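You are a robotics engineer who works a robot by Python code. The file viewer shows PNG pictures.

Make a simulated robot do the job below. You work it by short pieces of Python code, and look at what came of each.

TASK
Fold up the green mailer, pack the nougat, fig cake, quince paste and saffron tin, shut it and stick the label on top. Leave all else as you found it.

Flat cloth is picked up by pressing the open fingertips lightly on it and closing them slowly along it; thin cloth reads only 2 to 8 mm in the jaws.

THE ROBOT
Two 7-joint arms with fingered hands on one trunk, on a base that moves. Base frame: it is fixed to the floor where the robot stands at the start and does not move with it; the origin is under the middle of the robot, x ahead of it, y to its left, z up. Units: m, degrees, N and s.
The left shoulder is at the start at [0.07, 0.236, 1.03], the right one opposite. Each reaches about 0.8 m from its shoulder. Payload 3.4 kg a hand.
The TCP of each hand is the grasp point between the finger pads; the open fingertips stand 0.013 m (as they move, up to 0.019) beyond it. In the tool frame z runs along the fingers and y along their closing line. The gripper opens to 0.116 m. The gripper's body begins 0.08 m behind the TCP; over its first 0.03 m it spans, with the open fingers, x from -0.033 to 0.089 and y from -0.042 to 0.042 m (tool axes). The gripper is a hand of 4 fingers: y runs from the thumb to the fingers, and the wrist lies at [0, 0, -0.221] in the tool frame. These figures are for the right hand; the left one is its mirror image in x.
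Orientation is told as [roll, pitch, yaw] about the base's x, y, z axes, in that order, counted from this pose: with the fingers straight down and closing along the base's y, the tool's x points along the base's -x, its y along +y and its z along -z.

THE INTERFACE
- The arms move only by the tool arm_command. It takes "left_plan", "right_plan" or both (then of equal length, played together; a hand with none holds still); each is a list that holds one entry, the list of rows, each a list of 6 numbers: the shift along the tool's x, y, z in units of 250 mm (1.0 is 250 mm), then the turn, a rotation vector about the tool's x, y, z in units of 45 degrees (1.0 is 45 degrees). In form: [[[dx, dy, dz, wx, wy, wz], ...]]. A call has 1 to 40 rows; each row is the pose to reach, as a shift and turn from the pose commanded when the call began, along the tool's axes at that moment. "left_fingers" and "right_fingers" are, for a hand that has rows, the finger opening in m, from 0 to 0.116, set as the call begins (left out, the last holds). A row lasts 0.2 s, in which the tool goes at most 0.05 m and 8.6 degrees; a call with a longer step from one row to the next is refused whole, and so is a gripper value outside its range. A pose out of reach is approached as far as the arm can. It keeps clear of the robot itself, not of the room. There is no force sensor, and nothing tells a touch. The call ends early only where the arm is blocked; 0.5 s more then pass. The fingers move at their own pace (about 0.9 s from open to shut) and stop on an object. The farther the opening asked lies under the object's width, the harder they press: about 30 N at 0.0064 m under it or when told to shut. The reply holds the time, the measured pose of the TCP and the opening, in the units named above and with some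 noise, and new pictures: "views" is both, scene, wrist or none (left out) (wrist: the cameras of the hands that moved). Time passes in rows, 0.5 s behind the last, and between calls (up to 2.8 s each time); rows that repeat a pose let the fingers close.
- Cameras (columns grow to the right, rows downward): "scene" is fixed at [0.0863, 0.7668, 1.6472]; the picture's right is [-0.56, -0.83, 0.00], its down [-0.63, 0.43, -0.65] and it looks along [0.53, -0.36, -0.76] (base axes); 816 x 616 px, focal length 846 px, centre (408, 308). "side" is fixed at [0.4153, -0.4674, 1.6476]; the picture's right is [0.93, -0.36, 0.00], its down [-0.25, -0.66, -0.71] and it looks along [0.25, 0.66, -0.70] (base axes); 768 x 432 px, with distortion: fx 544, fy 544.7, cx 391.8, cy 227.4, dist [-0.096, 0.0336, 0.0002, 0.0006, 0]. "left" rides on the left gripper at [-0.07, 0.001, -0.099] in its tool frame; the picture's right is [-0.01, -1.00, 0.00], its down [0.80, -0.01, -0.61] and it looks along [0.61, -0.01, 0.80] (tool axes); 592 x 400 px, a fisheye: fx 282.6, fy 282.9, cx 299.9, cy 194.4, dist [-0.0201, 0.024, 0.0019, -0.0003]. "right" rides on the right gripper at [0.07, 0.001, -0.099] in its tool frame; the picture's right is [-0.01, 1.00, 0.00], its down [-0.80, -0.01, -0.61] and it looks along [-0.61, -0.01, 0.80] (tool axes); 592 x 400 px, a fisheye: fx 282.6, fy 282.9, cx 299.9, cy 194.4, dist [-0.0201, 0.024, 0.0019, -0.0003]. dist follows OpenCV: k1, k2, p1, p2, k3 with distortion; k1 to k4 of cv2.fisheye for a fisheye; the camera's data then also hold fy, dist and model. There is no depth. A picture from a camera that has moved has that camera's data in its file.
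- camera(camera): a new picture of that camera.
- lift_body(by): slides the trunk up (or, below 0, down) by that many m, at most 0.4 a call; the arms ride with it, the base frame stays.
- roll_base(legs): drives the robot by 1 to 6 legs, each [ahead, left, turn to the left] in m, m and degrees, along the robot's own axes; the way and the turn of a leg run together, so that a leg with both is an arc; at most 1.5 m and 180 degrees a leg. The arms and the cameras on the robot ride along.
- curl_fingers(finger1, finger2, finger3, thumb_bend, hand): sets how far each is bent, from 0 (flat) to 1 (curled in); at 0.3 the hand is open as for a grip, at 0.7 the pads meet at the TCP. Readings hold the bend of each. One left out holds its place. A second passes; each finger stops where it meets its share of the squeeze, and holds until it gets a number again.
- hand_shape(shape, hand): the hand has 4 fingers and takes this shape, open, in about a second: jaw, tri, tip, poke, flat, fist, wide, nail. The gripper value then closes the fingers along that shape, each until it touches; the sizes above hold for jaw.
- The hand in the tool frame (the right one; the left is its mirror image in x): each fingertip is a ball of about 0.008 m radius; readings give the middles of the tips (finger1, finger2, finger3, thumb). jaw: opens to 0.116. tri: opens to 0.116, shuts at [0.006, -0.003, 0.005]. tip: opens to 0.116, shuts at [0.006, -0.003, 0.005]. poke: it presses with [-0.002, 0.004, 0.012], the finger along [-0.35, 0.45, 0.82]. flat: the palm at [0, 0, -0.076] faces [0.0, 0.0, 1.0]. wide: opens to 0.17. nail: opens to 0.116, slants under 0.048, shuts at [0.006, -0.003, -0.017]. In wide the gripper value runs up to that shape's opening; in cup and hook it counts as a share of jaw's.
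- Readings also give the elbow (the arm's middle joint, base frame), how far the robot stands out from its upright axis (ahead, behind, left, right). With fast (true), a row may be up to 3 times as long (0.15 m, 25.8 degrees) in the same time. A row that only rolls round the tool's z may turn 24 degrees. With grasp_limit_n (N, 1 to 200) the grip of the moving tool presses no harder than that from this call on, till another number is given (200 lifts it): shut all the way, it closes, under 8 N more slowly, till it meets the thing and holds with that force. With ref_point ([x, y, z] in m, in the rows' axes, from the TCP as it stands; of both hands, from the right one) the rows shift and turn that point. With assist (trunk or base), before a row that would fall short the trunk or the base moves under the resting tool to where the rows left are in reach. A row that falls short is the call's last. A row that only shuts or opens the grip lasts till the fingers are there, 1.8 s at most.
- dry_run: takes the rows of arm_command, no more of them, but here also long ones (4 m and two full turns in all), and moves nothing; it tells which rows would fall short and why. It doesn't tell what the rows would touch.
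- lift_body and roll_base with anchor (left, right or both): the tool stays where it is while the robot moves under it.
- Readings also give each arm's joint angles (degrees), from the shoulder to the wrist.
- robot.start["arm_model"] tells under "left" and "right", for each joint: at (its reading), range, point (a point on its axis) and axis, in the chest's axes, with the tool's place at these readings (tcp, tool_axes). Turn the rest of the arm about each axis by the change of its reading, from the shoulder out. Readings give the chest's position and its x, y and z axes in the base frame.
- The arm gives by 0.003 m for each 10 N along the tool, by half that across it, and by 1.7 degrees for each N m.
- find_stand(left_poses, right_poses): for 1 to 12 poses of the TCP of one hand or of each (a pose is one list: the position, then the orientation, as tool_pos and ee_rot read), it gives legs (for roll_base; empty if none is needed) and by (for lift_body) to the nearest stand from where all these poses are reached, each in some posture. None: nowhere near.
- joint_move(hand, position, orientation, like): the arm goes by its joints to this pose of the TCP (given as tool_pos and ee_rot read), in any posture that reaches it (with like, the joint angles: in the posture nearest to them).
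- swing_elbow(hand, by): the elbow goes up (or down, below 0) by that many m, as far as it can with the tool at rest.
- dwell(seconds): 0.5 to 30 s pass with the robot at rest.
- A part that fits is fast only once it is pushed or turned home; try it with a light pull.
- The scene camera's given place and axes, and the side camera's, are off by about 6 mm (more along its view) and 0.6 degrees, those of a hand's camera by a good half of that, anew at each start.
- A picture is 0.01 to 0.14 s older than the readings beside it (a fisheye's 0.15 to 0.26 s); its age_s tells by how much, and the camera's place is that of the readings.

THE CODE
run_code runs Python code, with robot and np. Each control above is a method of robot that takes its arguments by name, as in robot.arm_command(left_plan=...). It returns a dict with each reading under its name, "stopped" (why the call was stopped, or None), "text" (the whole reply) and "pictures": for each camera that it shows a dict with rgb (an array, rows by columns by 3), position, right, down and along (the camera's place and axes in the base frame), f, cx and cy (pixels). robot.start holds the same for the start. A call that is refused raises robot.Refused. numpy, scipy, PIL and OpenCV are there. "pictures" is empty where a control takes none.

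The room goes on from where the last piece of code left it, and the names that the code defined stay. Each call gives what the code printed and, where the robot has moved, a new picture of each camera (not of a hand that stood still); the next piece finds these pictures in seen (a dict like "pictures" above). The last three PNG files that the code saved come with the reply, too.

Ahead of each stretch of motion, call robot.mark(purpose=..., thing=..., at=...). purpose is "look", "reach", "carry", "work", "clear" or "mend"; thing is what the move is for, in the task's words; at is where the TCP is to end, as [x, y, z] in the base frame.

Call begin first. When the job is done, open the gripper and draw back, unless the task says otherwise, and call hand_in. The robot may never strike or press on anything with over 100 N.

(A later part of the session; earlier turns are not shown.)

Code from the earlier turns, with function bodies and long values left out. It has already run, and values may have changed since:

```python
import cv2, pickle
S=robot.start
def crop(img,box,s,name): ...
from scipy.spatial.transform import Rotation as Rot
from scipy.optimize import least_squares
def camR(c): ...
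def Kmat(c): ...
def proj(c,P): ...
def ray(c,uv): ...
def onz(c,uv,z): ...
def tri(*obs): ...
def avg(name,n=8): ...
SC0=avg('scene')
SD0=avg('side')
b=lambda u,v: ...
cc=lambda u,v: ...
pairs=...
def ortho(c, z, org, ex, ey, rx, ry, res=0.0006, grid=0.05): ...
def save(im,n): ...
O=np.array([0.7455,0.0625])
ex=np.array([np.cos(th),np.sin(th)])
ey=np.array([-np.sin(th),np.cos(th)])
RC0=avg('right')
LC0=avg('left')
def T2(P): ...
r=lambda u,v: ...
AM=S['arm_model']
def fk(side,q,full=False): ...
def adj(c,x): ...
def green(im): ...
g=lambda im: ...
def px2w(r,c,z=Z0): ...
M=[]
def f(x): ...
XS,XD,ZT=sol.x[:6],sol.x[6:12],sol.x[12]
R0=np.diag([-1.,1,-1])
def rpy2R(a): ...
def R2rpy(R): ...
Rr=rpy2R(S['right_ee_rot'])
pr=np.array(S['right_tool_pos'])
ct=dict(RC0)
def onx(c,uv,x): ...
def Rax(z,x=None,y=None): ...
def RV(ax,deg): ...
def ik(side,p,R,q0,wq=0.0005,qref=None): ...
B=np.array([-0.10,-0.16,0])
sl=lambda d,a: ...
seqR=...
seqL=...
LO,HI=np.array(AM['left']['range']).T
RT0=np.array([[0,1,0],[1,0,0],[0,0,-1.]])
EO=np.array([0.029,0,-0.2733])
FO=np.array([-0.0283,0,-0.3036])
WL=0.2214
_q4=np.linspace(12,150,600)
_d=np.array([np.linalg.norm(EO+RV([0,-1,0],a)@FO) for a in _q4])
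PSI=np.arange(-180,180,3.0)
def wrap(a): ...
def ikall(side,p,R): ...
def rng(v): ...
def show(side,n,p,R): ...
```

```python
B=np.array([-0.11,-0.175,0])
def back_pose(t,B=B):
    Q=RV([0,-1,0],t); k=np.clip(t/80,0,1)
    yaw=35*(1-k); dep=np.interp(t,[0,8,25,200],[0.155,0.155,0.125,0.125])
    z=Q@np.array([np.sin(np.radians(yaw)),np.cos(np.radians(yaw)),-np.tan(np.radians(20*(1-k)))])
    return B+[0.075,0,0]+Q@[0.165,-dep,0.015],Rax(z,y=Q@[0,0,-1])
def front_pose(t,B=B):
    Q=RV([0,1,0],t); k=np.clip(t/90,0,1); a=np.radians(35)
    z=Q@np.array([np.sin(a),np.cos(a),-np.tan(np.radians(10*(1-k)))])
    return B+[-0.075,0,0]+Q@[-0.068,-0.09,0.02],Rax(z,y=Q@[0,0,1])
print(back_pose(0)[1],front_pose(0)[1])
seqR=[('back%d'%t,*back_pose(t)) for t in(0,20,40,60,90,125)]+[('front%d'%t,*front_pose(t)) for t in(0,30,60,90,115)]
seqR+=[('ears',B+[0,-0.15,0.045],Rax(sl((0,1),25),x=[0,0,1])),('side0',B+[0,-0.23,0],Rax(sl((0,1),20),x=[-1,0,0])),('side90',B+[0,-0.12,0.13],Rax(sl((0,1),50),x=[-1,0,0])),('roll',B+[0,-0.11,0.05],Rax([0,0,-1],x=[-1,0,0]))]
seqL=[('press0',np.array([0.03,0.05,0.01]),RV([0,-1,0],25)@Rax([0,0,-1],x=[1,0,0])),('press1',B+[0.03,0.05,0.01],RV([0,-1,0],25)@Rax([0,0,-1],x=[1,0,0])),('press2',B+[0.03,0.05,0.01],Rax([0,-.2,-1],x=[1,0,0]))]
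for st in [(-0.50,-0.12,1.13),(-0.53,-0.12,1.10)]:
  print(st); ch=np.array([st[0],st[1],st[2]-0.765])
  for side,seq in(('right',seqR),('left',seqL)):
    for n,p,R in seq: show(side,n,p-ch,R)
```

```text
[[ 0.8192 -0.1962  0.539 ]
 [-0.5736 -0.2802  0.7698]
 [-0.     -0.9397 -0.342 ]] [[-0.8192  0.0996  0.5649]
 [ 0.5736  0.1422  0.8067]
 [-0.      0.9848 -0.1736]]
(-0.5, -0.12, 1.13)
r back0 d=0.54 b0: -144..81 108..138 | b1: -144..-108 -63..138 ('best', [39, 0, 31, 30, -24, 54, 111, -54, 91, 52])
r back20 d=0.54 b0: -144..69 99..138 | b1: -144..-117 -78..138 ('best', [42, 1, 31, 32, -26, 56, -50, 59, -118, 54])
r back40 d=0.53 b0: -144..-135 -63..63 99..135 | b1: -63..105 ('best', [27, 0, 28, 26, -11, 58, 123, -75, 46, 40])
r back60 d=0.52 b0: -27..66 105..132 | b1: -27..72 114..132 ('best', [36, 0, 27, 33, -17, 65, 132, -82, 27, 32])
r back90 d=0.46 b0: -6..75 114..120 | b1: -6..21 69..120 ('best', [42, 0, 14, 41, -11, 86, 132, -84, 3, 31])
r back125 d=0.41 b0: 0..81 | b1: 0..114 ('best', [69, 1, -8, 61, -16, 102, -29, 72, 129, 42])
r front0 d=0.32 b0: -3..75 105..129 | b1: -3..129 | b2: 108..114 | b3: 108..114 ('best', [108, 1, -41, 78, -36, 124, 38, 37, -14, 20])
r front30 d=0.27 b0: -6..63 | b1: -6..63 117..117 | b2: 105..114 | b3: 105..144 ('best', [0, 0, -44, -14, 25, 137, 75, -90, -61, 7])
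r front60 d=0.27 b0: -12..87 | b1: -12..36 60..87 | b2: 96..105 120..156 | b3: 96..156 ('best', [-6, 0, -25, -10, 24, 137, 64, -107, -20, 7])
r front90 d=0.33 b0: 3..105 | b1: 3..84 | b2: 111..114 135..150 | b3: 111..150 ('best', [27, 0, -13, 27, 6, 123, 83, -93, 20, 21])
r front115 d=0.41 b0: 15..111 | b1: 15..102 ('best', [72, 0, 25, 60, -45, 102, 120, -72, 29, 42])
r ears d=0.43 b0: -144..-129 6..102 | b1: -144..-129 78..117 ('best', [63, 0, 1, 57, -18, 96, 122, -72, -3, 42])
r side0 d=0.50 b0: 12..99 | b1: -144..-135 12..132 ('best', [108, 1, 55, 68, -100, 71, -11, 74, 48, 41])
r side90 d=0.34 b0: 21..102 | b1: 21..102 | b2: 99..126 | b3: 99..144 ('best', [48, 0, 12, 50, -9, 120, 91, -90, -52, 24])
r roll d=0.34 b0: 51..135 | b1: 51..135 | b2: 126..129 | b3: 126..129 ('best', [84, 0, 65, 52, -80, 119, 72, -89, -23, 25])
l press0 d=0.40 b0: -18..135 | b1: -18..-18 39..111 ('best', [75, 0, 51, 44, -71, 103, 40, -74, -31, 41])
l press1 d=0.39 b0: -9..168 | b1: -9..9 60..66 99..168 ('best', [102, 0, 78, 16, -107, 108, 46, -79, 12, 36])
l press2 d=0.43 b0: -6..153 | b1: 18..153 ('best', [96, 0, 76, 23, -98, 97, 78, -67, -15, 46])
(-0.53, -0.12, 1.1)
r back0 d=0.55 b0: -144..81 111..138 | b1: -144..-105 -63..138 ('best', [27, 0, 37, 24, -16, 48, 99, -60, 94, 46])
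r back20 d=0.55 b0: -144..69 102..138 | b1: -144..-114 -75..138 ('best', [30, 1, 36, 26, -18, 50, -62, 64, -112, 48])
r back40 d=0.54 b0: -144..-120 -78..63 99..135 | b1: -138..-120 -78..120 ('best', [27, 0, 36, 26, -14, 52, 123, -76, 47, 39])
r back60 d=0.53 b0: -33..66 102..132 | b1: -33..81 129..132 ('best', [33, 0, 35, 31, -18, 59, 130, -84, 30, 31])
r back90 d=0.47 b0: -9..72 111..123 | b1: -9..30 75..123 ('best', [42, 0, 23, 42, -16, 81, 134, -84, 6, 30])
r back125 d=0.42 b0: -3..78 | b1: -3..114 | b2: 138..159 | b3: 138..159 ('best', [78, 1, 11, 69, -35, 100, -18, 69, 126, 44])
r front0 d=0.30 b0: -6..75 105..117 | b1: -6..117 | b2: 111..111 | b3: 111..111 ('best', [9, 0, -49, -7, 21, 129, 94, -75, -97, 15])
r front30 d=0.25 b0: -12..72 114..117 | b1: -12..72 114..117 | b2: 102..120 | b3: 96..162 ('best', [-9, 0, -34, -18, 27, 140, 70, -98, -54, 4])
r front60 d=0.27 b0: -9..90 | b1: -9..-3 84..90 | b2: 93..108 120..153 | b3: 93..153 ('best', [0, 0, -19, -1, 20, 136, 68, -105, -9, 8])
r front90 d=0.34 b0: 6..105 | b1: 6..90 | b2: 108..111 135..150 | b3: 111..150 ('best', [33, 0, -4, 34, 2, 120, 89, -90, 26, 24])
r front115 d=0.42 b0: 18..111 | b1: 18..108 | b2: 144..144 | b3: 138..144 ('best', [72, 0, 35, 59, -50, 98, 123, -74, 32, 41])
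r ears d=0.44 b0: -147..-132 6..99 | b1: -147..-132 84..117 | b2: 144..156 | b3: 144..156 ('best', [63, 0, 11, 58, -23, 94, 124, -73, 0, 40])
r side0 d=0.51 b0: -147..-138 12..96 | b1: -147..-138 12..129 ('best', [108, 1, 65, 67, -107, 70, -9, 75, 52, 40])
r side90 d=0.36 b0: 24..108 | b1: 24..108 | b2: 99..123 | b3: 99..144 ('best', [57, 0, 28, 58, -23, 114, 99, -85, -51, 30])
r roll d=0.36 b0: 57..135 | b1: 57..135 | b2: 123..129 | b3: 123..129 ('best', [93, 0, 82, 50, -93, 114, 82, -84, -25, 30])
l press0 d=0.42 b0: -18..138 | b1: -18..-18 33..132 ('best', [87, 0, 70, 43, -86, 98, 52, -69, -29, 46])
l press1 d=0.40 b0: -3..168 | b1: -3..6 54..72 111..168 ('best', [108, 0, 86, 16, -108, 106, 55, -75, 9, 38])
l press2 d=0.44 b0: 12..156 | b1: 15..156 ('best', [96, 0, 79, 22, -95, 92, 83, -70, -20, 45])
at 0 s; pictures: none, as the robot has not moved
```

```python
def W3(u,v,w=0): return np.r_[O+u*ex+v*ey,ZT+w]
VIEWS=[('right',RC0),('left',LC0)]
def brief(r):
    ks=['stopped','left_tool_pos','left_ee_rot','left_gripper_width','left_joint angles','right_tool_pos','right_ee_rot','right_gripper_width','right_joint angles','robot x, y, heading','chest position']
    print({k:r.get(k) for k in ks})
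tgt=W3(-0.495,-0.12)[:2]; a=np.radians(17.8)
d=np.array([[np.cos(a/2),np.sin(a/2)],[-np.sin(a/2),np.cos(a/2)]])@tgt*(a/2)/np.sin(a/2)
print(tgt,d)
robot.mark(purpose='reach',thing='green mailer',at=W3(-0.2,0.27,0.27).tolist())
r1=robot.roll_base(legs=[[float(d[0]),float(d[1]),17.8]]); brief(r1)
VIEWS+=[('right',avg('right',4)),('left',avg('left',4))]; FX1=(avg('scene',4),avg('side',4))
r2=robot.lift_body(by=0.10); brief(r2); print(r2['text'])
VIEWS+=[('right',avg('right',4)),('left',avg('left',4))]; FX2=(avg('scene',4),avg('side',4))
print(T2(r2['chest position']))
```

```text
[ 0.3109 -0.2031] [ 0.2768 -0.2497]
{'stopped': None, 'left_tool_pos': [0.4718, 0.256, 0.9327], 'left_ee_rot': [0.0, 0.1, 17.3], 'left_gripper_width': 0.1159, 'left_joint angles': [-64.7, 77.6, 94.2, 130.8, 105.8, -115.2, 121.8], 'right_tool_pos': [0.8057, -0.387, 0.9513], 'right_ee_rot': [0.0, 0.2, 17.2], 'right_gripper_width': 0.116, 'right_joint angles': [-13.2, 127.4, 21.6, 108.8, 126.0, -83.1, -61.8], 'robot x, y, heading': [0.3127, -0.199, 17.4], 'chest position': [0.3137, -0.201, 1.0292]}
{'stopped': None, 'left_tool_pos': [0.4724, 0.2563, 1.0314], 'left_ee_rot': [0.1, 0.2, 17.2], 'left_gripper_width': 0.1159, 'left_joint angles': [-65.7, 77.7, 95.1, 130.8, 105.9, -115.0, 121.7], 'right_tool_pos': [0.805, -0.3871, 1.0522], 'right_ee_rot': [-0.1, 0.1, 17.3], 'right_gripper_width': 0.116, 'right_joint angles': [-13.2, 127.5, 21.6, 108.8, 126.1, -83.0, -61.8], 'robot x, y, heading': [0.3127, -0.199, 17.4], 'chest position': [0.3138, -0.2002, 1.1298]}
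clock: 4.6
left_tool_pos: [0.4724, 0.2563, 1.0314]
left_ee_rot: [0.1, 0.2, 17.2]
left_gripper_width: 0.1159
left_shape: jaw
left_bend: [0.3, 0.3, 0.3, 0.3]
left_fingertips: [[-0.0193, 0.0663, 0.0043], [0.0185, 0.0658, 0.0051], [0.0188, -0.066, 0.0056], [-0.0195, -0.0663, 0.0045]]
left_joint angles: [-65.7, 77.7, 95.1, 130.8, 105.9, -115.0, 121.7]
left_elbow: [0.2032, 0.2975, 1.1193]
right_tool_pos: [0.805, -0.3871, 1.0522]
right_ee_rot: [-0.1, 0.1, 17.3]
right_gripper_width: 0.116
right_shape: jaw
right_bend: [0.3, 0.3, 0.3, 0.3]
right_fingertips: [[0.0188, 0.0659, 0.0051], [-0.0188, 0.0664, 0.0048], [-0.0192, -0.0659, 0.0054], [0.0191, -0.0659, 0.0045]]
right_joint angles: [-13.2, 127.5, 21.6, 108.8, 126.1, -83.0, -61.8]
right_elbow: [0.5768, -0.5865, 1.2953]
trunk travel left (down, up): [-0.637, 0.303]
robot x, y, heading: [0.3127, -0.199, 17.4]
stands out: [0.464, 0.263, 0.573, 0.523]
chest position: [0.3138, -0.2002, 1.1298]
chest axes: [[0.9549, 0.297, -0.0015], [-0.297, 0.9549, -0.0002], [0.0014, 0.0007, 1.0]]
[-0.4913 -0.1182  1.1298]
at 5 s; pictures: scene, right, left, side
```

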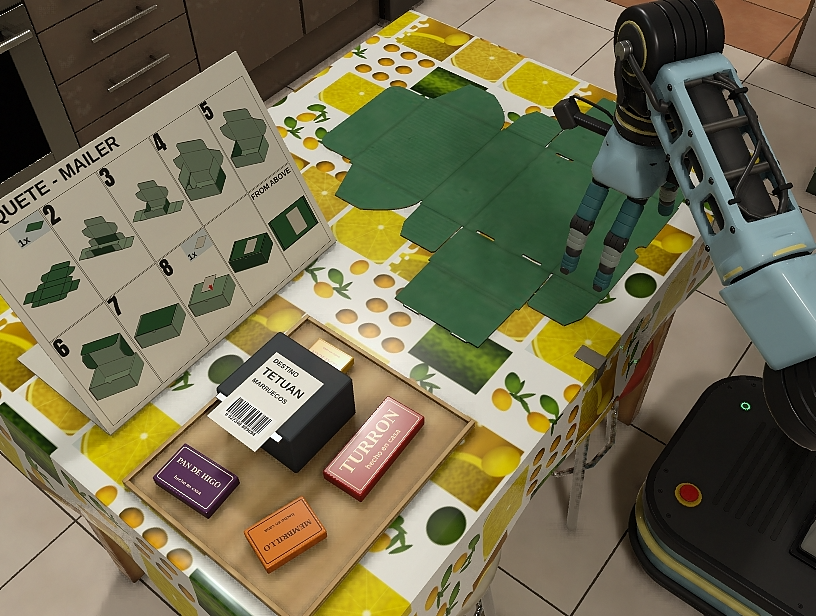

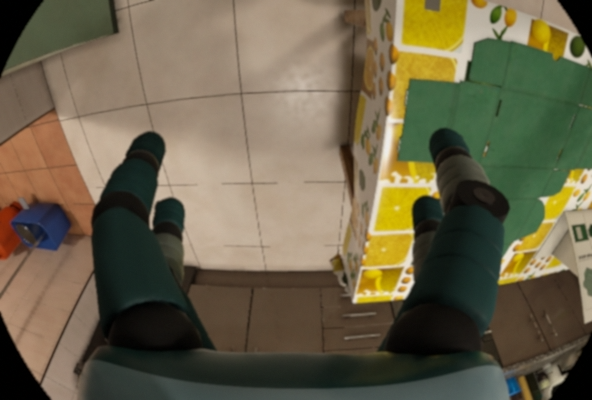

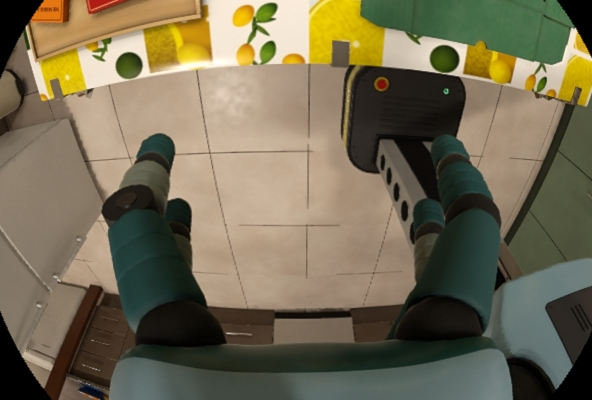

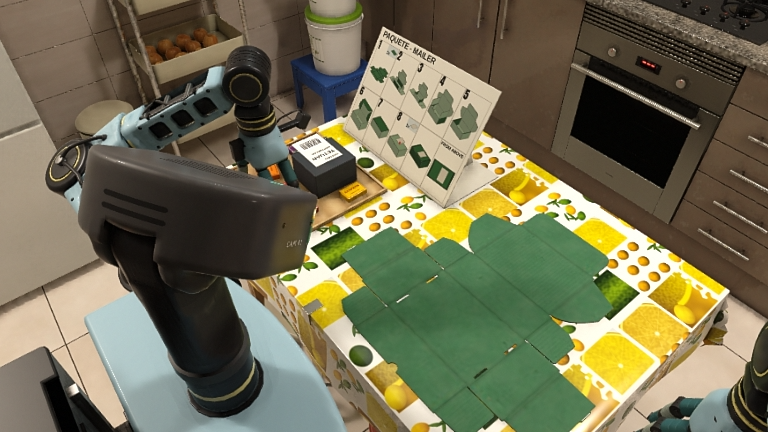

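```python
def adjh(c,x):
    c=dict(c); C=camR(c).T; c['position']=c['position']+C@x[:3]
    C2=C@Rot.from_rotvec(x[3:6]).as_matrix(); c['right'],c['down'],c['along']=C2.T
    return c
CAL={'scene':XS.copy(),'side':XD.copy(),'right':np.zeros(6),'left':np.zeros(6)}
def cal(name,c,CALx=None):
    x=(CALx or CAL)[name]; return adj(c,x) if name in('scene','side') else adjh(c,x)
def rays(c,uv):
    return np.array([ray(c,p) for p in uv])
def matchview(name,c,refname='scene',ref=None,srch=12,h=16,mask_fn=None,thr=0.88):
    ref=SC0 if ref is None else ref
    ra=cal(refname,ref); cb=cal(name,c); res=0.001; rx=(-0.205,0.5); ry=(-0.305,0.75)
    A=ortho(ra,ZT,O,ex,ey,rx,ry,res,0); Bm=ortho(cb,ZT,O,ex,ey,rx,ry,res,0)
    gA=cv2.GaussianBlur(g(A),(0,0),1.0); gB=g(Bm); out=[]
    gm=cv2.dilate(cv2.morphologyEx(green(A).astype(np.uint8),cv2.MORPH_OPEN,np.ones((25,25))),np.ones((7,7)))
    for r0 in range(h+srch,A.shape[0]-h-srch,12):
      for c0 in range(h+srch,A.shape[1]-h-srch,12):
        u=rx[1]-r0*res; v=ry[1]-c0*res
        if v>0.11 and u>0.17: continue
        if v>0.33 and u>-0.165: continue
        if gm[r0-h:r0+h,c0-h:c0+h].any(): continue
        P=W3(u,v); 
        if np.linalg.norm(P-cb['position'])>0.55: continue
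        t=gA[r0-h:r0+h,c0-h:c0+h]; s=gB[r0-h-srch:r0+h+srch,c0-h-srch:c0+h+srch]
        if (Bm[r0-h-2:r0+h+2,c0-h-2:c0+h+2].sum(2)<10).any(): continue
        if cv2.cornerMinEigenVal(cv2.GaussianBlur(t,(0,0),1.5),25)[h,h]<3e-4: continue
        m=cv2.matchTemplate(s,t,cv2.TM_CCOEFF_NORMED); _,mx,_,(x,y)=cv2.minMaxLoc(m)
        if mx<thr or not(0<x<2*srch and 0<y<2*srch): continue
        dx=0.5*(m[y,x-1]-m[y,x+1])/(m[y,x-1]-2*m[y,x]+m[y,x+1]); dy=0.5*(m[y-1,x]-m[y+1,x])/(m[y-1,x]-2*m[y,x]+m[y+1,x])
        out.append((proj(ra,P)[0],proj(cb,W3(u-(y+dy-srch)*res,v-(x+dx-srch)*res))[0]))
    return out
def prep(name,c,m):
    return (name,c,rays(SC0,[p for p,q in m])@camR(SC0).T,rays(c,[q for p,q in m])@camR(c).T)
OBS=[prep('side',SD0,M)]
for n,c in VIEWS:
    m=matchview(n,c); print(n,len(m))
    if len(m)>3: OBS.append(prep(n,c,m))
EXTRA=[]
def hit(c,dc,z):
    d=dc@camR(c); return c['position']+d*((z-c['position'][2])/d[:,2])[:,None]
def BA(zprior=None):
    global CAL,ZT
    nv=len(OBS)
    def un(x): return {'scene':x[:6],'side':x[6:12],'right':x[12:18],'left':x[18:24]}
    def f(x,parts=False):
        C=un(x); z=x[24]; a=cal('scene',SC0,C); e=[]
        for i,(n,c,da,db) in enumerate(OBS):
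            cb=cal(n,c,C); y=x[25+6*i:31+6*i]
            if n in('left','right'): cb=adjh(cb,y)
            e.append(((hit(a,da,z)-hit(cb,db,z))[:,:2]/0.0007).ravel())
        if parts: return [np.std(k)*0.7 for k in e]
        ex_=[fn(C,z) for fn in EXTRA]
        pr=np.r_[[.005]*3,[.007]*3,[.005]*3,[.007]*3,[.003]*3,[.004]*3,[.003]*3,[.004]*3]
        return np.concatenate(e+ex_+[x[:24]/pr,x[25:]/np.tile([.0004]*3+[.0012]*3,nv)]+([[(z-zprior)/0.0003]] if zprior else []))
    x0=np.r_[CAL['scene'],CAL['side'],CAL['right'],CAL['left'],ZT,np.zeros(6*nv)]
    s=least_squares(f,x0,loss='soft_l1',x_scale=0.003); CAL=un(s.x); ZT=s.x[24]
    cov=np.linalg.inv(s.jac.T@s.jac); print('ZT',ZT,'+-',np.sqrt(cov[24,24]),'res mm',np.round(f(s.x,True),2)); 
    for k in CAL: print(k,CAL[k])
BA()
```

```text
right 14
left 1
right 15
left 27
right 38
left 26
ZT 0.7525181838810248 +- 0.0026118640114686444 res mm [0.18 0.63 0.37 0.54 0.54 0.3 ]
scene [-0.0061  0.0056 -0.0011  0.0107 -0.0021  0.0043]
side [-0.0003 -0.0015 -0.0011 -0.0046  0.0027 -0.0036]
right [ 0.0005  0.0006  0.0009  0.0015 -0.001   0.0006]
left [ 0.0008 -0.0016 -0.0041  0.0002  0.0014  0.0058]
at 5 s; pictures: none, as the robot has not moved
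```

```python
def rematch():
    global OBS
    OBS=[prep('side',SD0,M)]
    for n,c in VIEWS:
        m=matchview(n,c,srch=7); print(n,len(m),end='; ')
        if len(m)>3: OBS.append(prep(n,c,m))
rematch(); BA()
def tips_w(r,side):
    return np.array(r[side+'_tool_pos'])+np.array(r[side+'_fingertips'])@rpy2R(r[side+'_ee_rot']).T
def zoom(c,center,half,s,pts=None,rad=None):
    x0,y0=int(center[0]-half[0]),int(center[1]-half[1])
    Mx=np.array([[s,0,-x0*s+(s-1)/2],[0,s,-y0*s+(s-1)/2]],float)
    im=cv2.warpAffine(c['rgb'],Mx,(int(2*half[0]*s),int(2*half[1]*s)),flags=cv2.INTER_CUBIC)
    im=(255*(im/255.)**0.7).astype(np.uint8)
    if pts is not None:
        for P in pts:
            p=proj(c,P)[0]; q=Mx@np.r_[p,1]; rr=rad*c['f']/np.linalg.norm(P-c['position'])*s if rad else 3
            cv2.circle(im,(int(q[0]),int(q[1])),int(rr),(255,0,0),1,cv2.LINE_AA)
    return im
ims=[]
for r_,fx in((S,(SC0,SD0)),(r1,FX1),(r2,FX2)):
    c=cal('scene',fx[0]); tp=tips_w(r_,'left'); ims.append(zoom(c,proj(c,tp).mean(0),(70,70),4,tp,0.008))
c=cal('side',SD0); tp=tips_w(S,'left'); ims.append(zoom(c,proj(c,tp).mean(0),(35,35),8,tp,0.008))
for n,i in(('right',4),('left',5)):
    c=cal(n,VIEWS[i][1]); tp=tips_w(r2,n); im=zoom(c,(296,200),(186,186),1.5055,tp,0.008); ims.append(im[:560,:560])
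save(np.vstack([np.hstack(ims[:3]),np.hstack(ims[3:])]),'a.png')
```

```text
right 14; left 1; right 19; left 29; right 39; left 31; ZT 0.7521779447315221 +- 0.0026344166396973174 res mm [0.18 0.67 0.29 0.22 0.48 0.18]
scene [-0.0078  0.0055 -0.0007  0.0105 -0.0014  0.0061]
side [ 0.001  -0.0027 -0.0018 -0.0038  0.0032 -0.001 ]
right [ 0.001  -0.0003  0.0006 -0.0009 -0.0017  0.0002]
left [ 0.0004 -0.0007 -0.004   0.      0.0027  0.0048]
at 5 s; pictures: a.png
```

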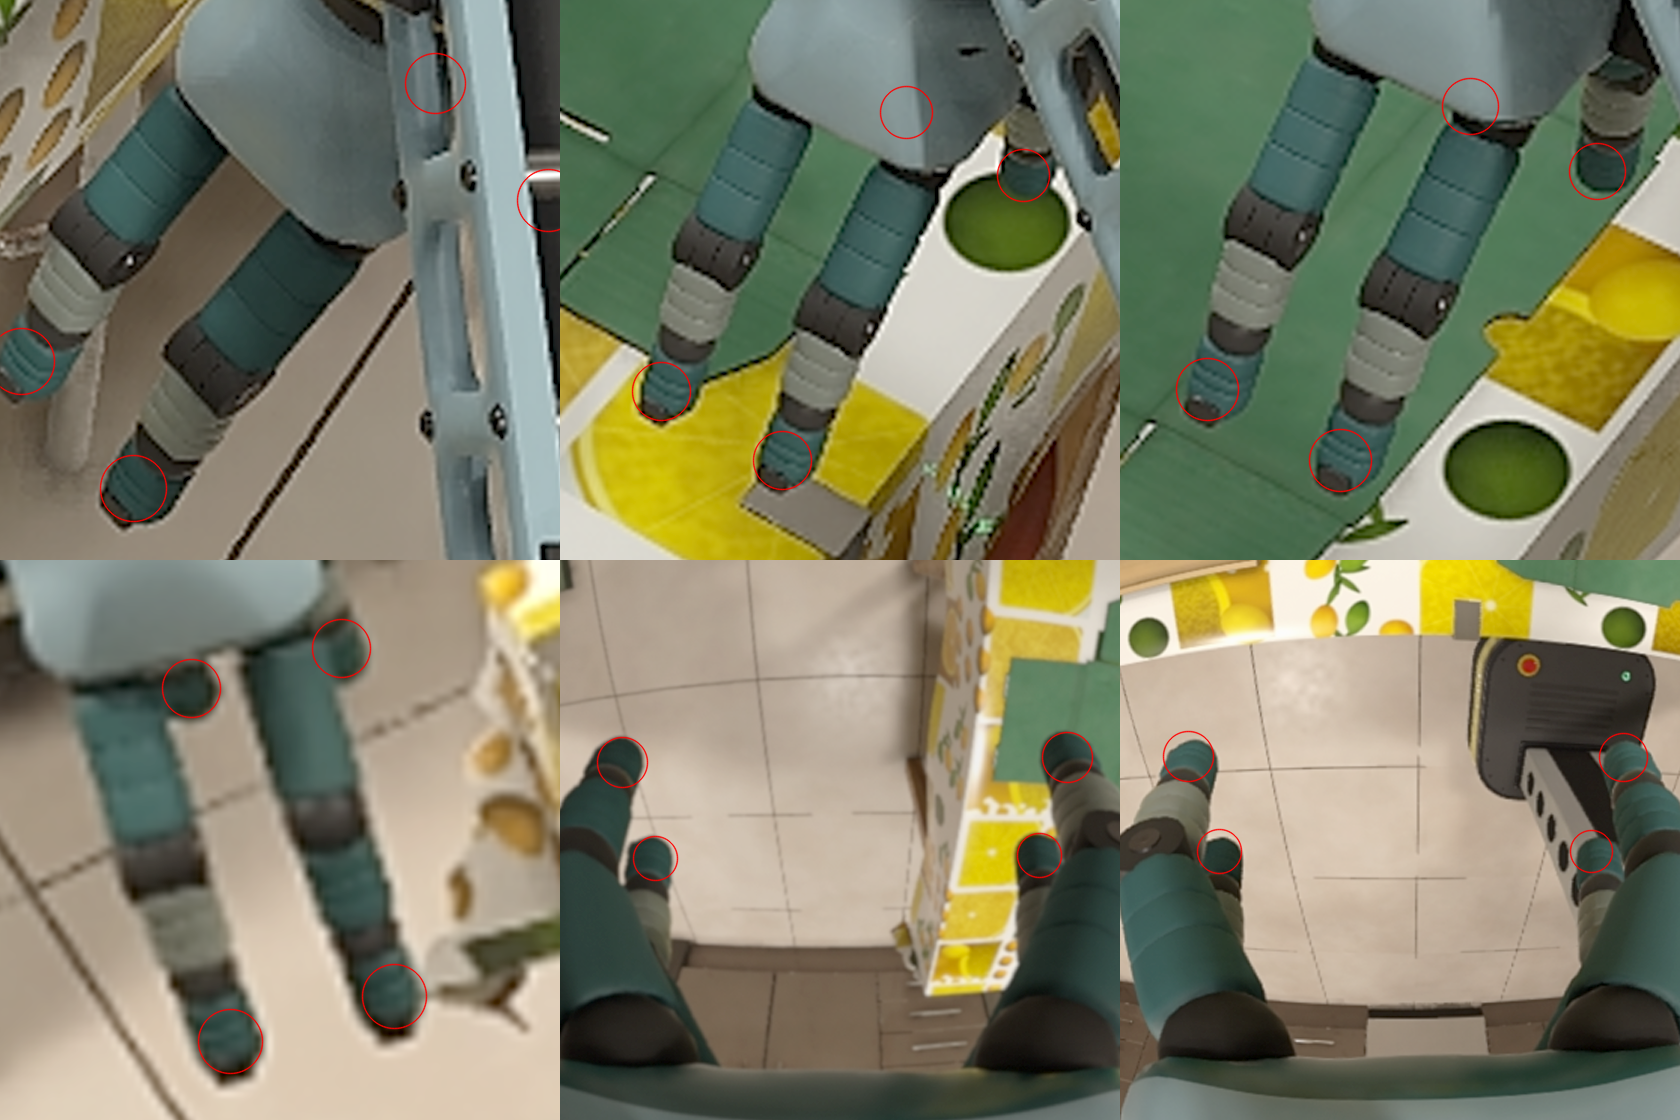

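```python
a=cal('scene',SC0); b2=cal('side',SD0)
C4={k:tri((a,pairs[k][0]),(b2,pairs[k][1]))[0] for k in pairs}
O=np.mean([C4[k][:2] for k in('BL','FL','BR','FR')],0)
dv=(C4['BL']+C4['FL']-C4['BR']-C4['FR'])[:2]+ (C4['innerLback']-C4['innerRback'])[:2]*2
th=np.arctan2(dv[1],dv[0])-np.pi/2; ex=np.array([np.cos(th),np.sin(th)]); ey=np.array([-np.sin(th),np.cos(th)]); print(O,np.degrees(th))
for k in C4: print(k,T2(C4[k])-[0,0,ZT])
save(ortho(a,ZT+0.002,O,ex,ey,(-0.24,0.40),(-0.34,0.34),0.0005),'a.png')
lib='''
from scipy.spatial.transform import Slerp
from scipy.interpolate import PchipInterpolator
from scipy.ndimage import gaussian_filter1d
def TR(): return np.array([[ex[0],ey[0],0],[ex[1],ey[1],0],[0,0,1.]])
def toW(p,R): return W3(*p),TR()@R
def toT(p,R): return T2(p)-[0,0,ZT],TR().T@R
def meas(side,r=None):
    r=r or LAST; return toT(np.array(r[side+'_tool_pos']),rpy2R(r[side+'_ee_rot']))
def cmd(side): return toT(*CMD[side])
def tipsT(side,r=None): return T2(tips_w(r or LAST,side))-[0,0,ZT]
def ang(Ra,Rb): return np.degrees(Rot.from_matrix(Ra.T@Rb).magnitude())
def dense(wps,smooth=0.0):
    P=[];Q=[]
    for (p0,R0_),(p1,R1_) in zip(wps[:-1],wps[1:]):
        p0=np.array(p0,float);p1=np.array(p1,float)
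        n=max(2,int(max(np.linalg.norm(p1-p0)/0.001,ang(R0_,R1_)/0.17)))
        s=np.arange(n)/n; P.append(p0+s[:,None]*(p1-p0)); Q.append(Slerp([0,1],Rot.from_matrix([R0_,R1_]))(s).as_quat())
    P.append([wps[-1][0]]); Q.append([Rot.from_matrix(wps[-1][1]).as_quat()]); P=np.vstack(P); Q=np.vstack(Q)
    for i in range(1,len(Q)):
        if Q[i]@Q[i-1]<0: Q[i]*=-1
    if smooth>0:
        k=min(int(smooth*3000),len(P)-1); sg=k/3
        def sm(X):
            E=np.vstack([2*X[0]-X[k:0:-1],X,2*X[-1]-X[-2:-k-2:-1]]); return gaussian_filter1d(E,sg,axis=0,truncate=3)[k:-k]
        P=sm(P); Q=sm(Q)
    return P,Rot.from_quat(Q)
def traj(wps,v=0.045,w=8.0,smooth=0.0,n=None,ease=True):
    P,Q=dense(wps,smooth)
    c=np.maximum(np.linalg.norm(np.diff(P,axis=0),axis=1)/v,np.degrees((Q[:-1].inv()*Q[1:]).magnitude())/w); s=np.r_[0,np.cumsum(c)+np.arange(len(c))*1e-9]
    if n is None: n=max(1,int(np.ceil(s[-1]+(1 if ease and s[-1]>2 else 0))))
    st=np.ones(n)
    if ease and n>=4: st[0]=st[-1]=0.5
    t=np.cumsum(st)/st.sum()*s[-1]; t[-1]=s[-1]
    return list(zip(np.c_[[np.interp(t,s,P[:,i]) for i in range(3)]].T,Slerp(s,Q)(t).as_matrix()))
def rows(side,poses):
    p0,R0_=cmd(side)
    return [np.r_[R0_.T@(p-p0)/0.25,Rot.from_matrix(R0_.T@R).as_rotvec()/(np.pi/4)].tolist() for p,R in poses]
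def status(sides=('left','right')):
    for s in sides:
        p,R=meas(s); pc,Rc=cmd(s)
        print(s[0].upper(),'at',p.round(4),'err mm',((p-pc)*1000).round(1),'deg',np.degrees(Rot.from_matrix(R@Rc.T).as_rotvec()).round(1),'w',LAST[s+'_gripper_width'],'q',np.round(LAST[s+'_joint angles']).astype(int).tolist())
def sync(side): CMD[side]=toW(*meas(side))
def go(L=None,R=None,lf=None,rf=None,dry=False,quiet=False,**kw):
    global LAST
    n=max(len(L or []),len(R or [])); pl={}
    if L: pl['left']=list(L)+[L[-1]]*(n-len(L))
    if R: pl['right']=list(R)+[R[-1]]*(n-len(R))
    if dry:
        r=robot.dry_run(**{s+'_plan':[rows(s,pl[s])] for s in pl}); print(r['text']); return r
    for i in range(0,n,40):
        a={s+'_plan':[rows(s,pl[s][i:i+40])] for s in pl}
        if lf is not None: a['left_fingers']=float(lf)
        if rf is not None: a['right_fingers']=float(rf)
        r=robot.arm_command(**a,**kw); LAST=r; LOG.append(r['text'])
        for s in pl: CMD[s]=toW(*pl[s][i:i+40][-1])
        if r['stopped'] or 'short' in r['text']:
            print('!!',r['stopped'],[l for l in r['text'].split(chr(10)) if 'short' in l or 'row' in l]); status(); raise RuntimeError('stopped')
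    if not quiet: status()
    return r
def jmove(side,p,R,like=None):
    global LAST
    pw,Rw=toW(p,R); a=dict(hand=side,position=pw.tolist(),orientation=R2rpy(Rw).tolist())
    if like is not None: a['like']=[float(x) for x in like]
    r=robot.joint_move(**a); LAST=r; CMD[side]=(pw,Rw); print(r['stopped']); status(); return r
def chest():
    return np.array(LAST['chest position']),np.array(LAST['chest axes']).T
def toC(p,R):
    pw,Rw=toW(p,R); c,A=chest(); A=Rot.from_matrix(A).as_matrix(); return A.T@(pw-c),A.T@Rw
def reach(side,n,p,R): return show(side,n,*toC(p,R))
def mark(purpose,thing,p): robot.mark(purpose=purpose,thing=thing,at=[float(x) for x in W3(*p)])
def snap(name,n=3): return cal(name,avg(name,n))
'''
open('lib.py','w').write(lib); exec(lib)
LAST=r2; LOG=[]; CMD={}
sync('left'); sync('right'); status()
print(T2(LAST['chest position']))
```

```text
[0.7535 0.0683] 17.925226498385776
BL [0.0782 0.1167 0.0022]
FL [-0.078   0.1157  0.0014]
BR [ 0.078  -0.116   0.0026]
FR [-0.0782 -0.1164  0.0029]
lidL [0.1615 0.1084 0.001 ]
lidR [ 0.1611 -0.1083  0.0024]
innerLfront [-0.0698  0.2874  0.0013]
innerLback [0.0708 0.288  0.0019]
innerRback [ 0.0711 -0.2888  0.0021]
wingL [0.2761 0.181  0.0027]
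wingR [ 0.2764 -0.1816  0.0011]
L at [-0.2096  0.2654  0.2792] err mm [0. 0. 0.] deg [-0. -0. -0.] w 0.1159 q [-66, 78, 95, 131, 106, -115, 122]
R at [-0.0912 -0.4492  0.3   ] err mm [0. 0. 0.] deg [ 0.  0. -0.] w 0.116 q [-13, 128, 22, 109, 126, -83, -62]
[-0.501  -0.1201  1.1298]
at 5 s; pictures: a.png
```

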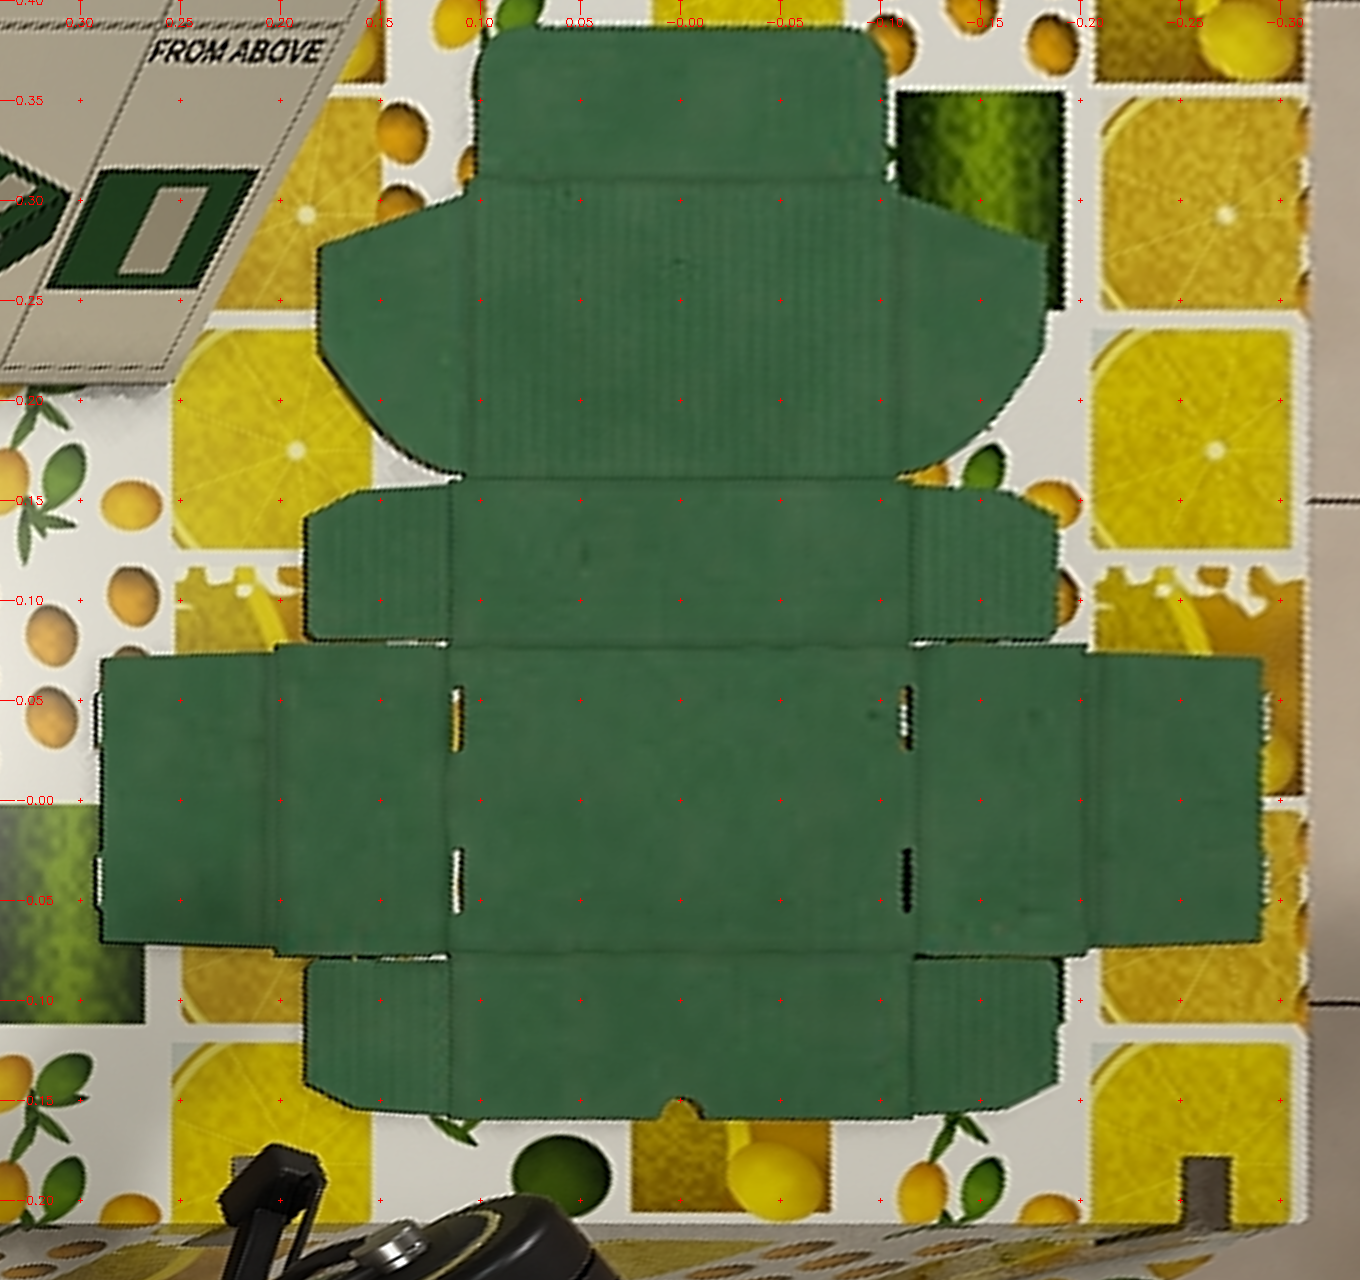

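```python
def Lpress(tipc,lean,roll=0):
    # tipc: midpoint of the two near fingertip centres
    R=RV([1,0,0],-roll)@RV([0,-1,0],lean)@Rax([0,0,-1],x=[1,0,0])
    return np.array(tipc)-R@np.array([-0.019,0,0.005]),R
pL,RL=Lpress([0.012,0.03,0.002+0.008+0.055],38)
def pick(side,p,R,psi,br=0):
    o,d=ikall(side,*toC(p,R)); o=o[(o[:,1]==br)&(o[:,9]>2)]; q=o[np.argmin(np.abs(o[:,0]-psi))]; print(side,'d %.2f'%d,q.round(2)); return q[2:9]
qL=pick('left',pL,RL,70)
B=np.array([-0.11,-0.175,0])
def back_pose(t,B=B):
    Q=RV([0,-1,0],t); k=np.clip(t/80,0,1)
    yaw=35*(1-k); dep=np.interp(t,[0,8,25,200],[0.168,0.168,0.13,0.13])
    z=Q@np.array([np.sin(np.radians(yaw)),np.cos(np.radians(yaw)),-np.tan(np.radians(20*(1-k)))])
    return B+[0.076,0,0]+Q@[0.175,-dep,0.012],Rax(z,y=Q@[0,0,-1])
pR,RR=back_pose(0); pR=pR+[-0.03,-0.075,0.045]
qR=pick('right',pR,RR,45)
mark('reach','green mailer',pL); jmove('left',pL,RL,qL)
VIEWS.append(('left',avg('left',4)))
mark('reach','green mailer',pR); jmove('right',pR,RR,qR)
VIEWS.append(('right',avg('right',4)))
rematch(); BA()
```

```text
left d 0.35 [ 69.     0.    43.54  45.02 -61.9  117.15  24.86 -79.3  -26.05  26.85   0.22   0.41  -0.14]
right d 0.54 [ 45.     0.    32.93  39.54 -24.63  52.   119.41 -61.86  88.29  44.59   0.21  -0.4   -0.17]
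None
L at [0.0238 0.0306 0.08  ] err mm [-0.1  0.6 -0.6] deg [ 0.   0.2 -0. ] w 0.1159 q [43, 45, -61, 117, 25, -80, -27]
R at [-0.0903 -0.4497  0.2991] err mm [ 0.9 -0.5 -0.9] deg [-0.  -0.  -0.2] w 0.116 q [-13, 127, 22, 109, 126, -83, -62]
None
L at [0.0241 0.0302 0.0815] err mm [0.2 0.2 0.9] deg [ 0.   0.2 -0. ] w 0.1159 q [43, 45, -61, 118, 25, -80, -26]
R at [ 0.1115 -0.418   0.0574] err mm [ 0.5 -0.   0.4] deg [-0.2  0.1 -0.1] w 0.116 q [32, 40, -25, 54, 120, -61, 89]
right 7; left 0; right 11; left 21; right 34; left 21; left 37; right 60; ZT 0.7502983778265087 +- 0.0013220953509095969 res mm [0.18 0.44 0.5  0.25 0.41 0.19 0.38 0.82]
scene [-0.0052  0.0086 -0.0039  0.0104 -0.0016  0.003 ]
side [-0.0005  0.0008 -0.0043 -0.004   0.0033 -0.0041]
right [ 0.003  -0.0012  0.0022  0.0016 -0.0013  0.0019]
left [-0.0012 -0.0036 -0.0024  0.0008  0.0002  0.006 ]
at 12 s; pictures: scene, right, left, side
```

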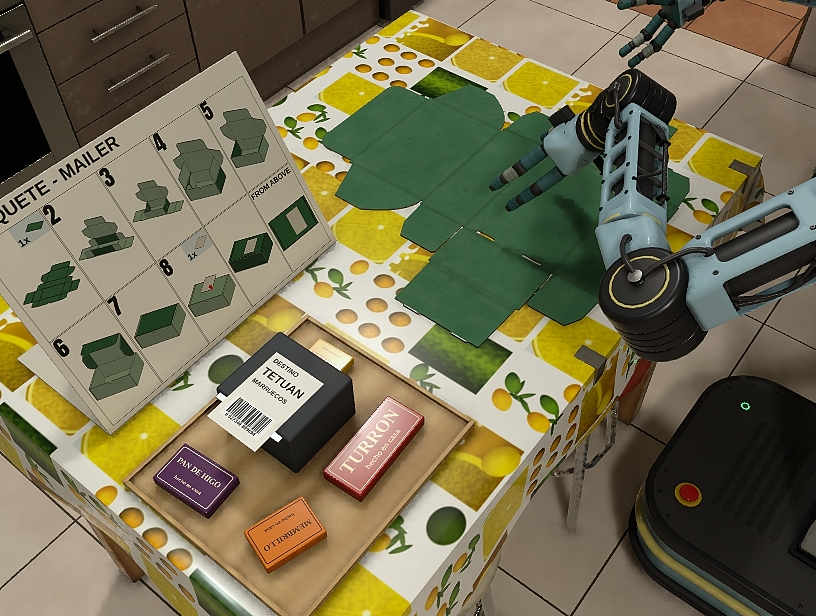

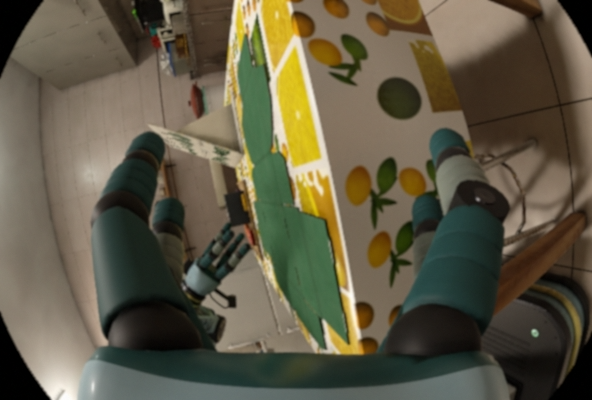

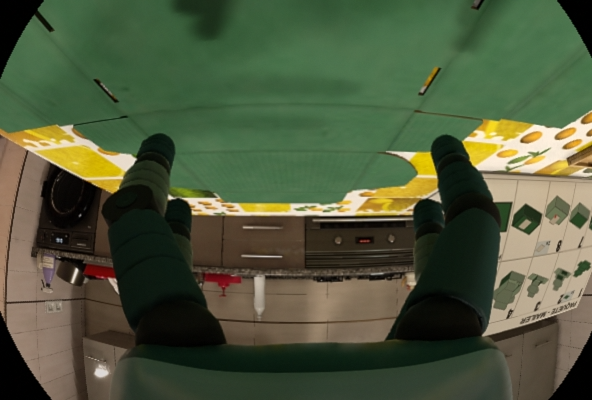

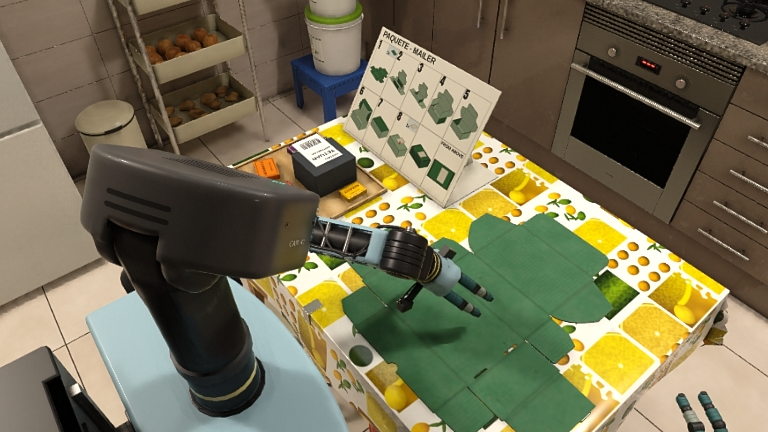

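```python
pL,RL=Lpress([0.012,0.03,0.010-0.003],38)
mark('reach','green mailer',pL)
go(L=traj([cmd('left'),(pL+[0,0,0.012],RL)],v=0.03)+traj([(pL+[0,0,0.012],RL),(pL,RL)],v=0.006,ease=False))
print(tipsT('left'),LAST['left_fingertips'],LAST['left_bend'])
```

```text
L at [0.0246 0.029  0.0259] err mm [ 0.7 -1.   3.3] deg [-0.1 -0.   0.1] w 0.1159 q [38, 43, -64, 111, 18, -72, -24]
R at [ 0.1112 -0.4189  0.0598] err mm [ 0.2 -0.9  0.9] deg [-0.1 -0.  -0.1] w 0.116 q [32, 40, -25, 54, 120, -61, 89]
[[ 0.0122 -0.0373  0.0107]
 [ 0.0425 -0.0367  0.0334]
 [ 0.0428  0.0951  0.033 ]
 [ 0.0133  0.0954  0.0108]] [[-0.0193, 0.0663, 0.0043], [0.0185, 0.0658, 0.0051], [0.0188, -0.066, 0.0056], [-0.0181, -0.0664, 0.0049]] [0.3, 0.3, 0.3, 0.3]
at 14 s; pictures: scene, left, side
```

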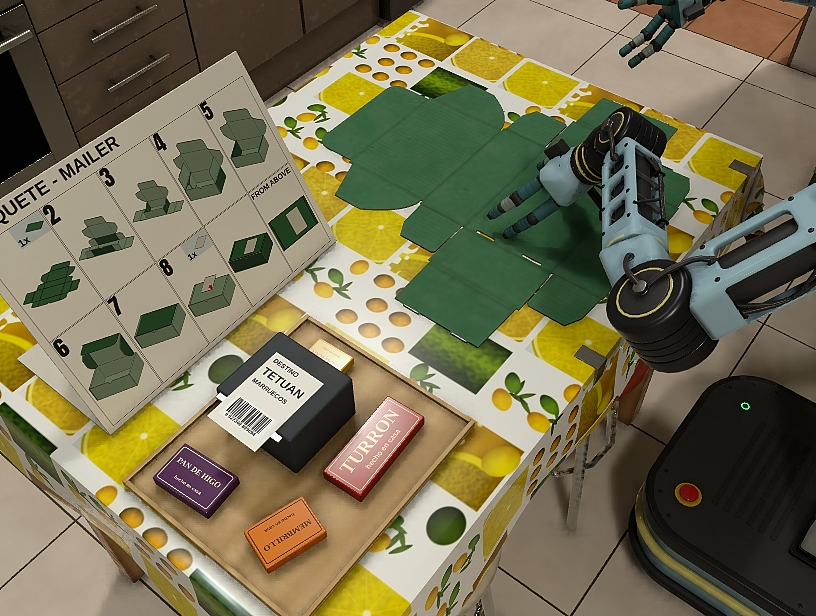

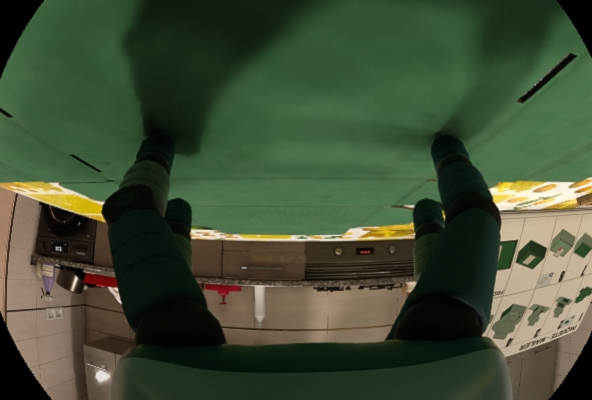

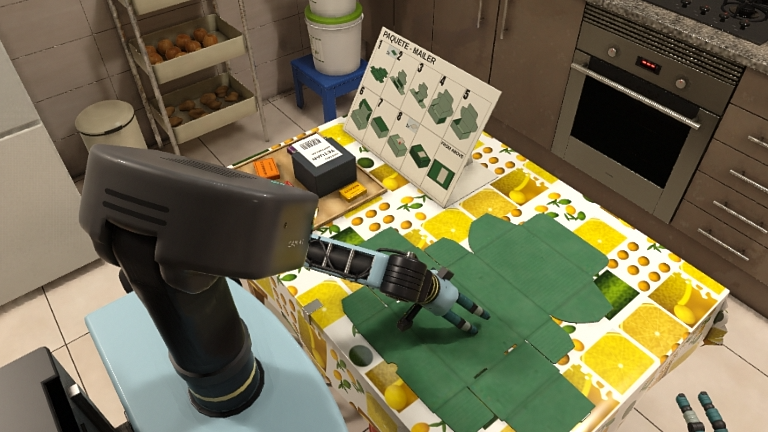

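```python
ZT=0.7507
p0,RL=cmd('left'); 
go(L=traj([(p0,RL),(p0+B,RL)],v=0.02),dry=True)
mark('carry','green mailer',p0+B)
go(L=traj([(p0,RL),(p0+B*0.3,RL)],v=0.016))
print(tipsT('left'))
```

```text
every row is in reach
left fingertips at the last pose, as now bent (base frame): [[0.725, -0.163, 0.757], [0.754, -0.153, 0.781], [0.713, -0.028, 0.781], [0.685, -0.037, 0.758]]
L at [-0.0078 -0.0229  0.0257] err mm [ 1.3 -0.4  3.5] deg [ 0.   0.1 -0. ] w 0.116 q [37, 36, -67, 114, 12, -80, -20]
R at [ 0.1115 -0.4188  0.0591] err mm [ 0.5 -0.8  0.6] deg [-0.1 -0.  -0.1] w 0.116 q [32, 40, -25, 54, 120, -61, 89]
[[-0.0204 -0.0892  0.0105]
 [ 0.0099 -0.0887  0.033 ]
 [ 0.0105  0.0431  0.0328]
 [-0.02    0.044   0.0101]]
at 15 s; pictures: scene, left, side
```

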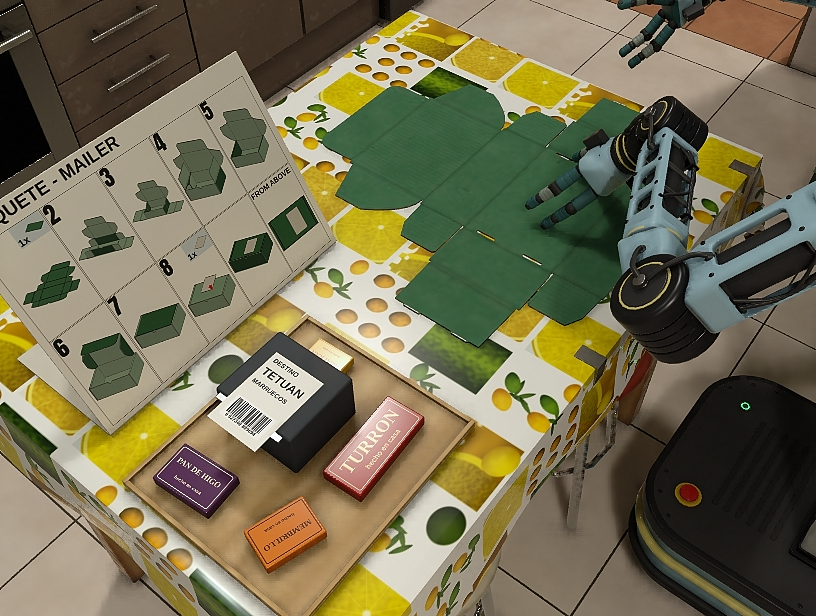

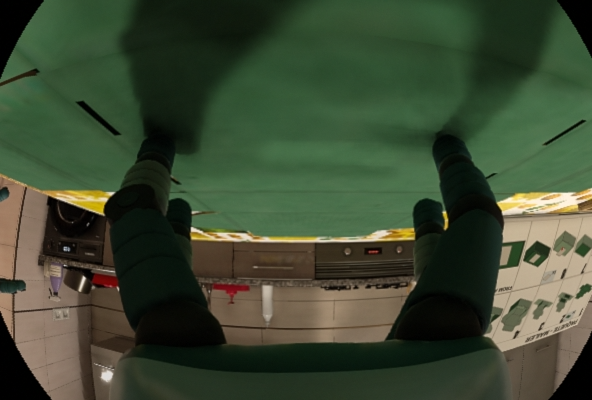

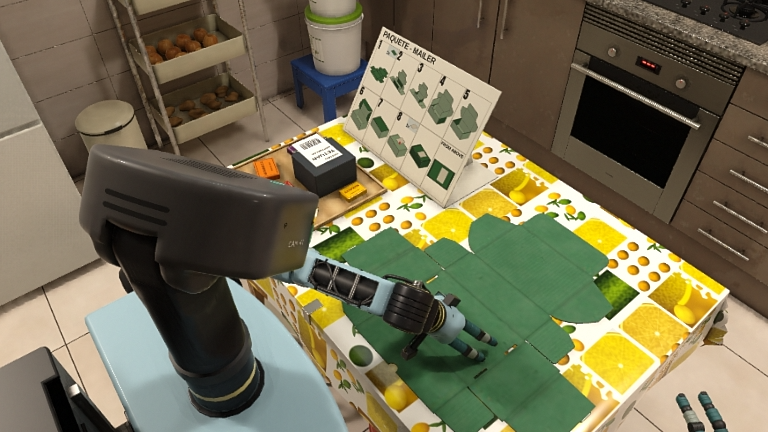

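```python
mark('mend','green mailer',cmd('left')[0])
LAST=robot.hand_shape(shape='wide',hand='left'); status()
print(LAST['left_fingertips'],LAST['left_bend']); print(tipsT('left'))
c=snap('scene',6); d=snap('side',6); tp=tips_w(LAST,'left')
save(np.hstack([zoom(c,proj(c,tp[2:]).mean(0),(40,40),9),zoom(d,proj(d,tp[:2]).mean(0),(30,30),12)]),'a.png')
```

```text
L at [-0.0089 -0.0236  0.0236] err mm [ 0.2 -1.1  1.4] deg [ 0.   0.2 -0.1] w 0.1691 q [36, 36, -68, 114, 12, -80, -20]
R at [ 0.1116 -0.4191  0.059 ] err mm [ 0.6 -1.1  0.5] deg [-0.1 -0.  -0.1] w 0.116 q [32, 40, -25, 54, 120, -61, 89]
[[-0.0182, 0.0935, -0.013], [0.0192, 0.0938, -0.0133], [0.0192, -0.0907, -0.0108], [-0.0186, -0.094, -0.0122]] [0.0, 0.0, 0.01, 0.0]
[[-0.0314 -0.1171  0.0227]
 [-0.0021 -0.1174  0.0459]
 [-0.0001  0.0671  0.0439]
 [-0.0309  0.0704  0.0218]]
at 16 s; pictures: scene, left, side, a.png
```

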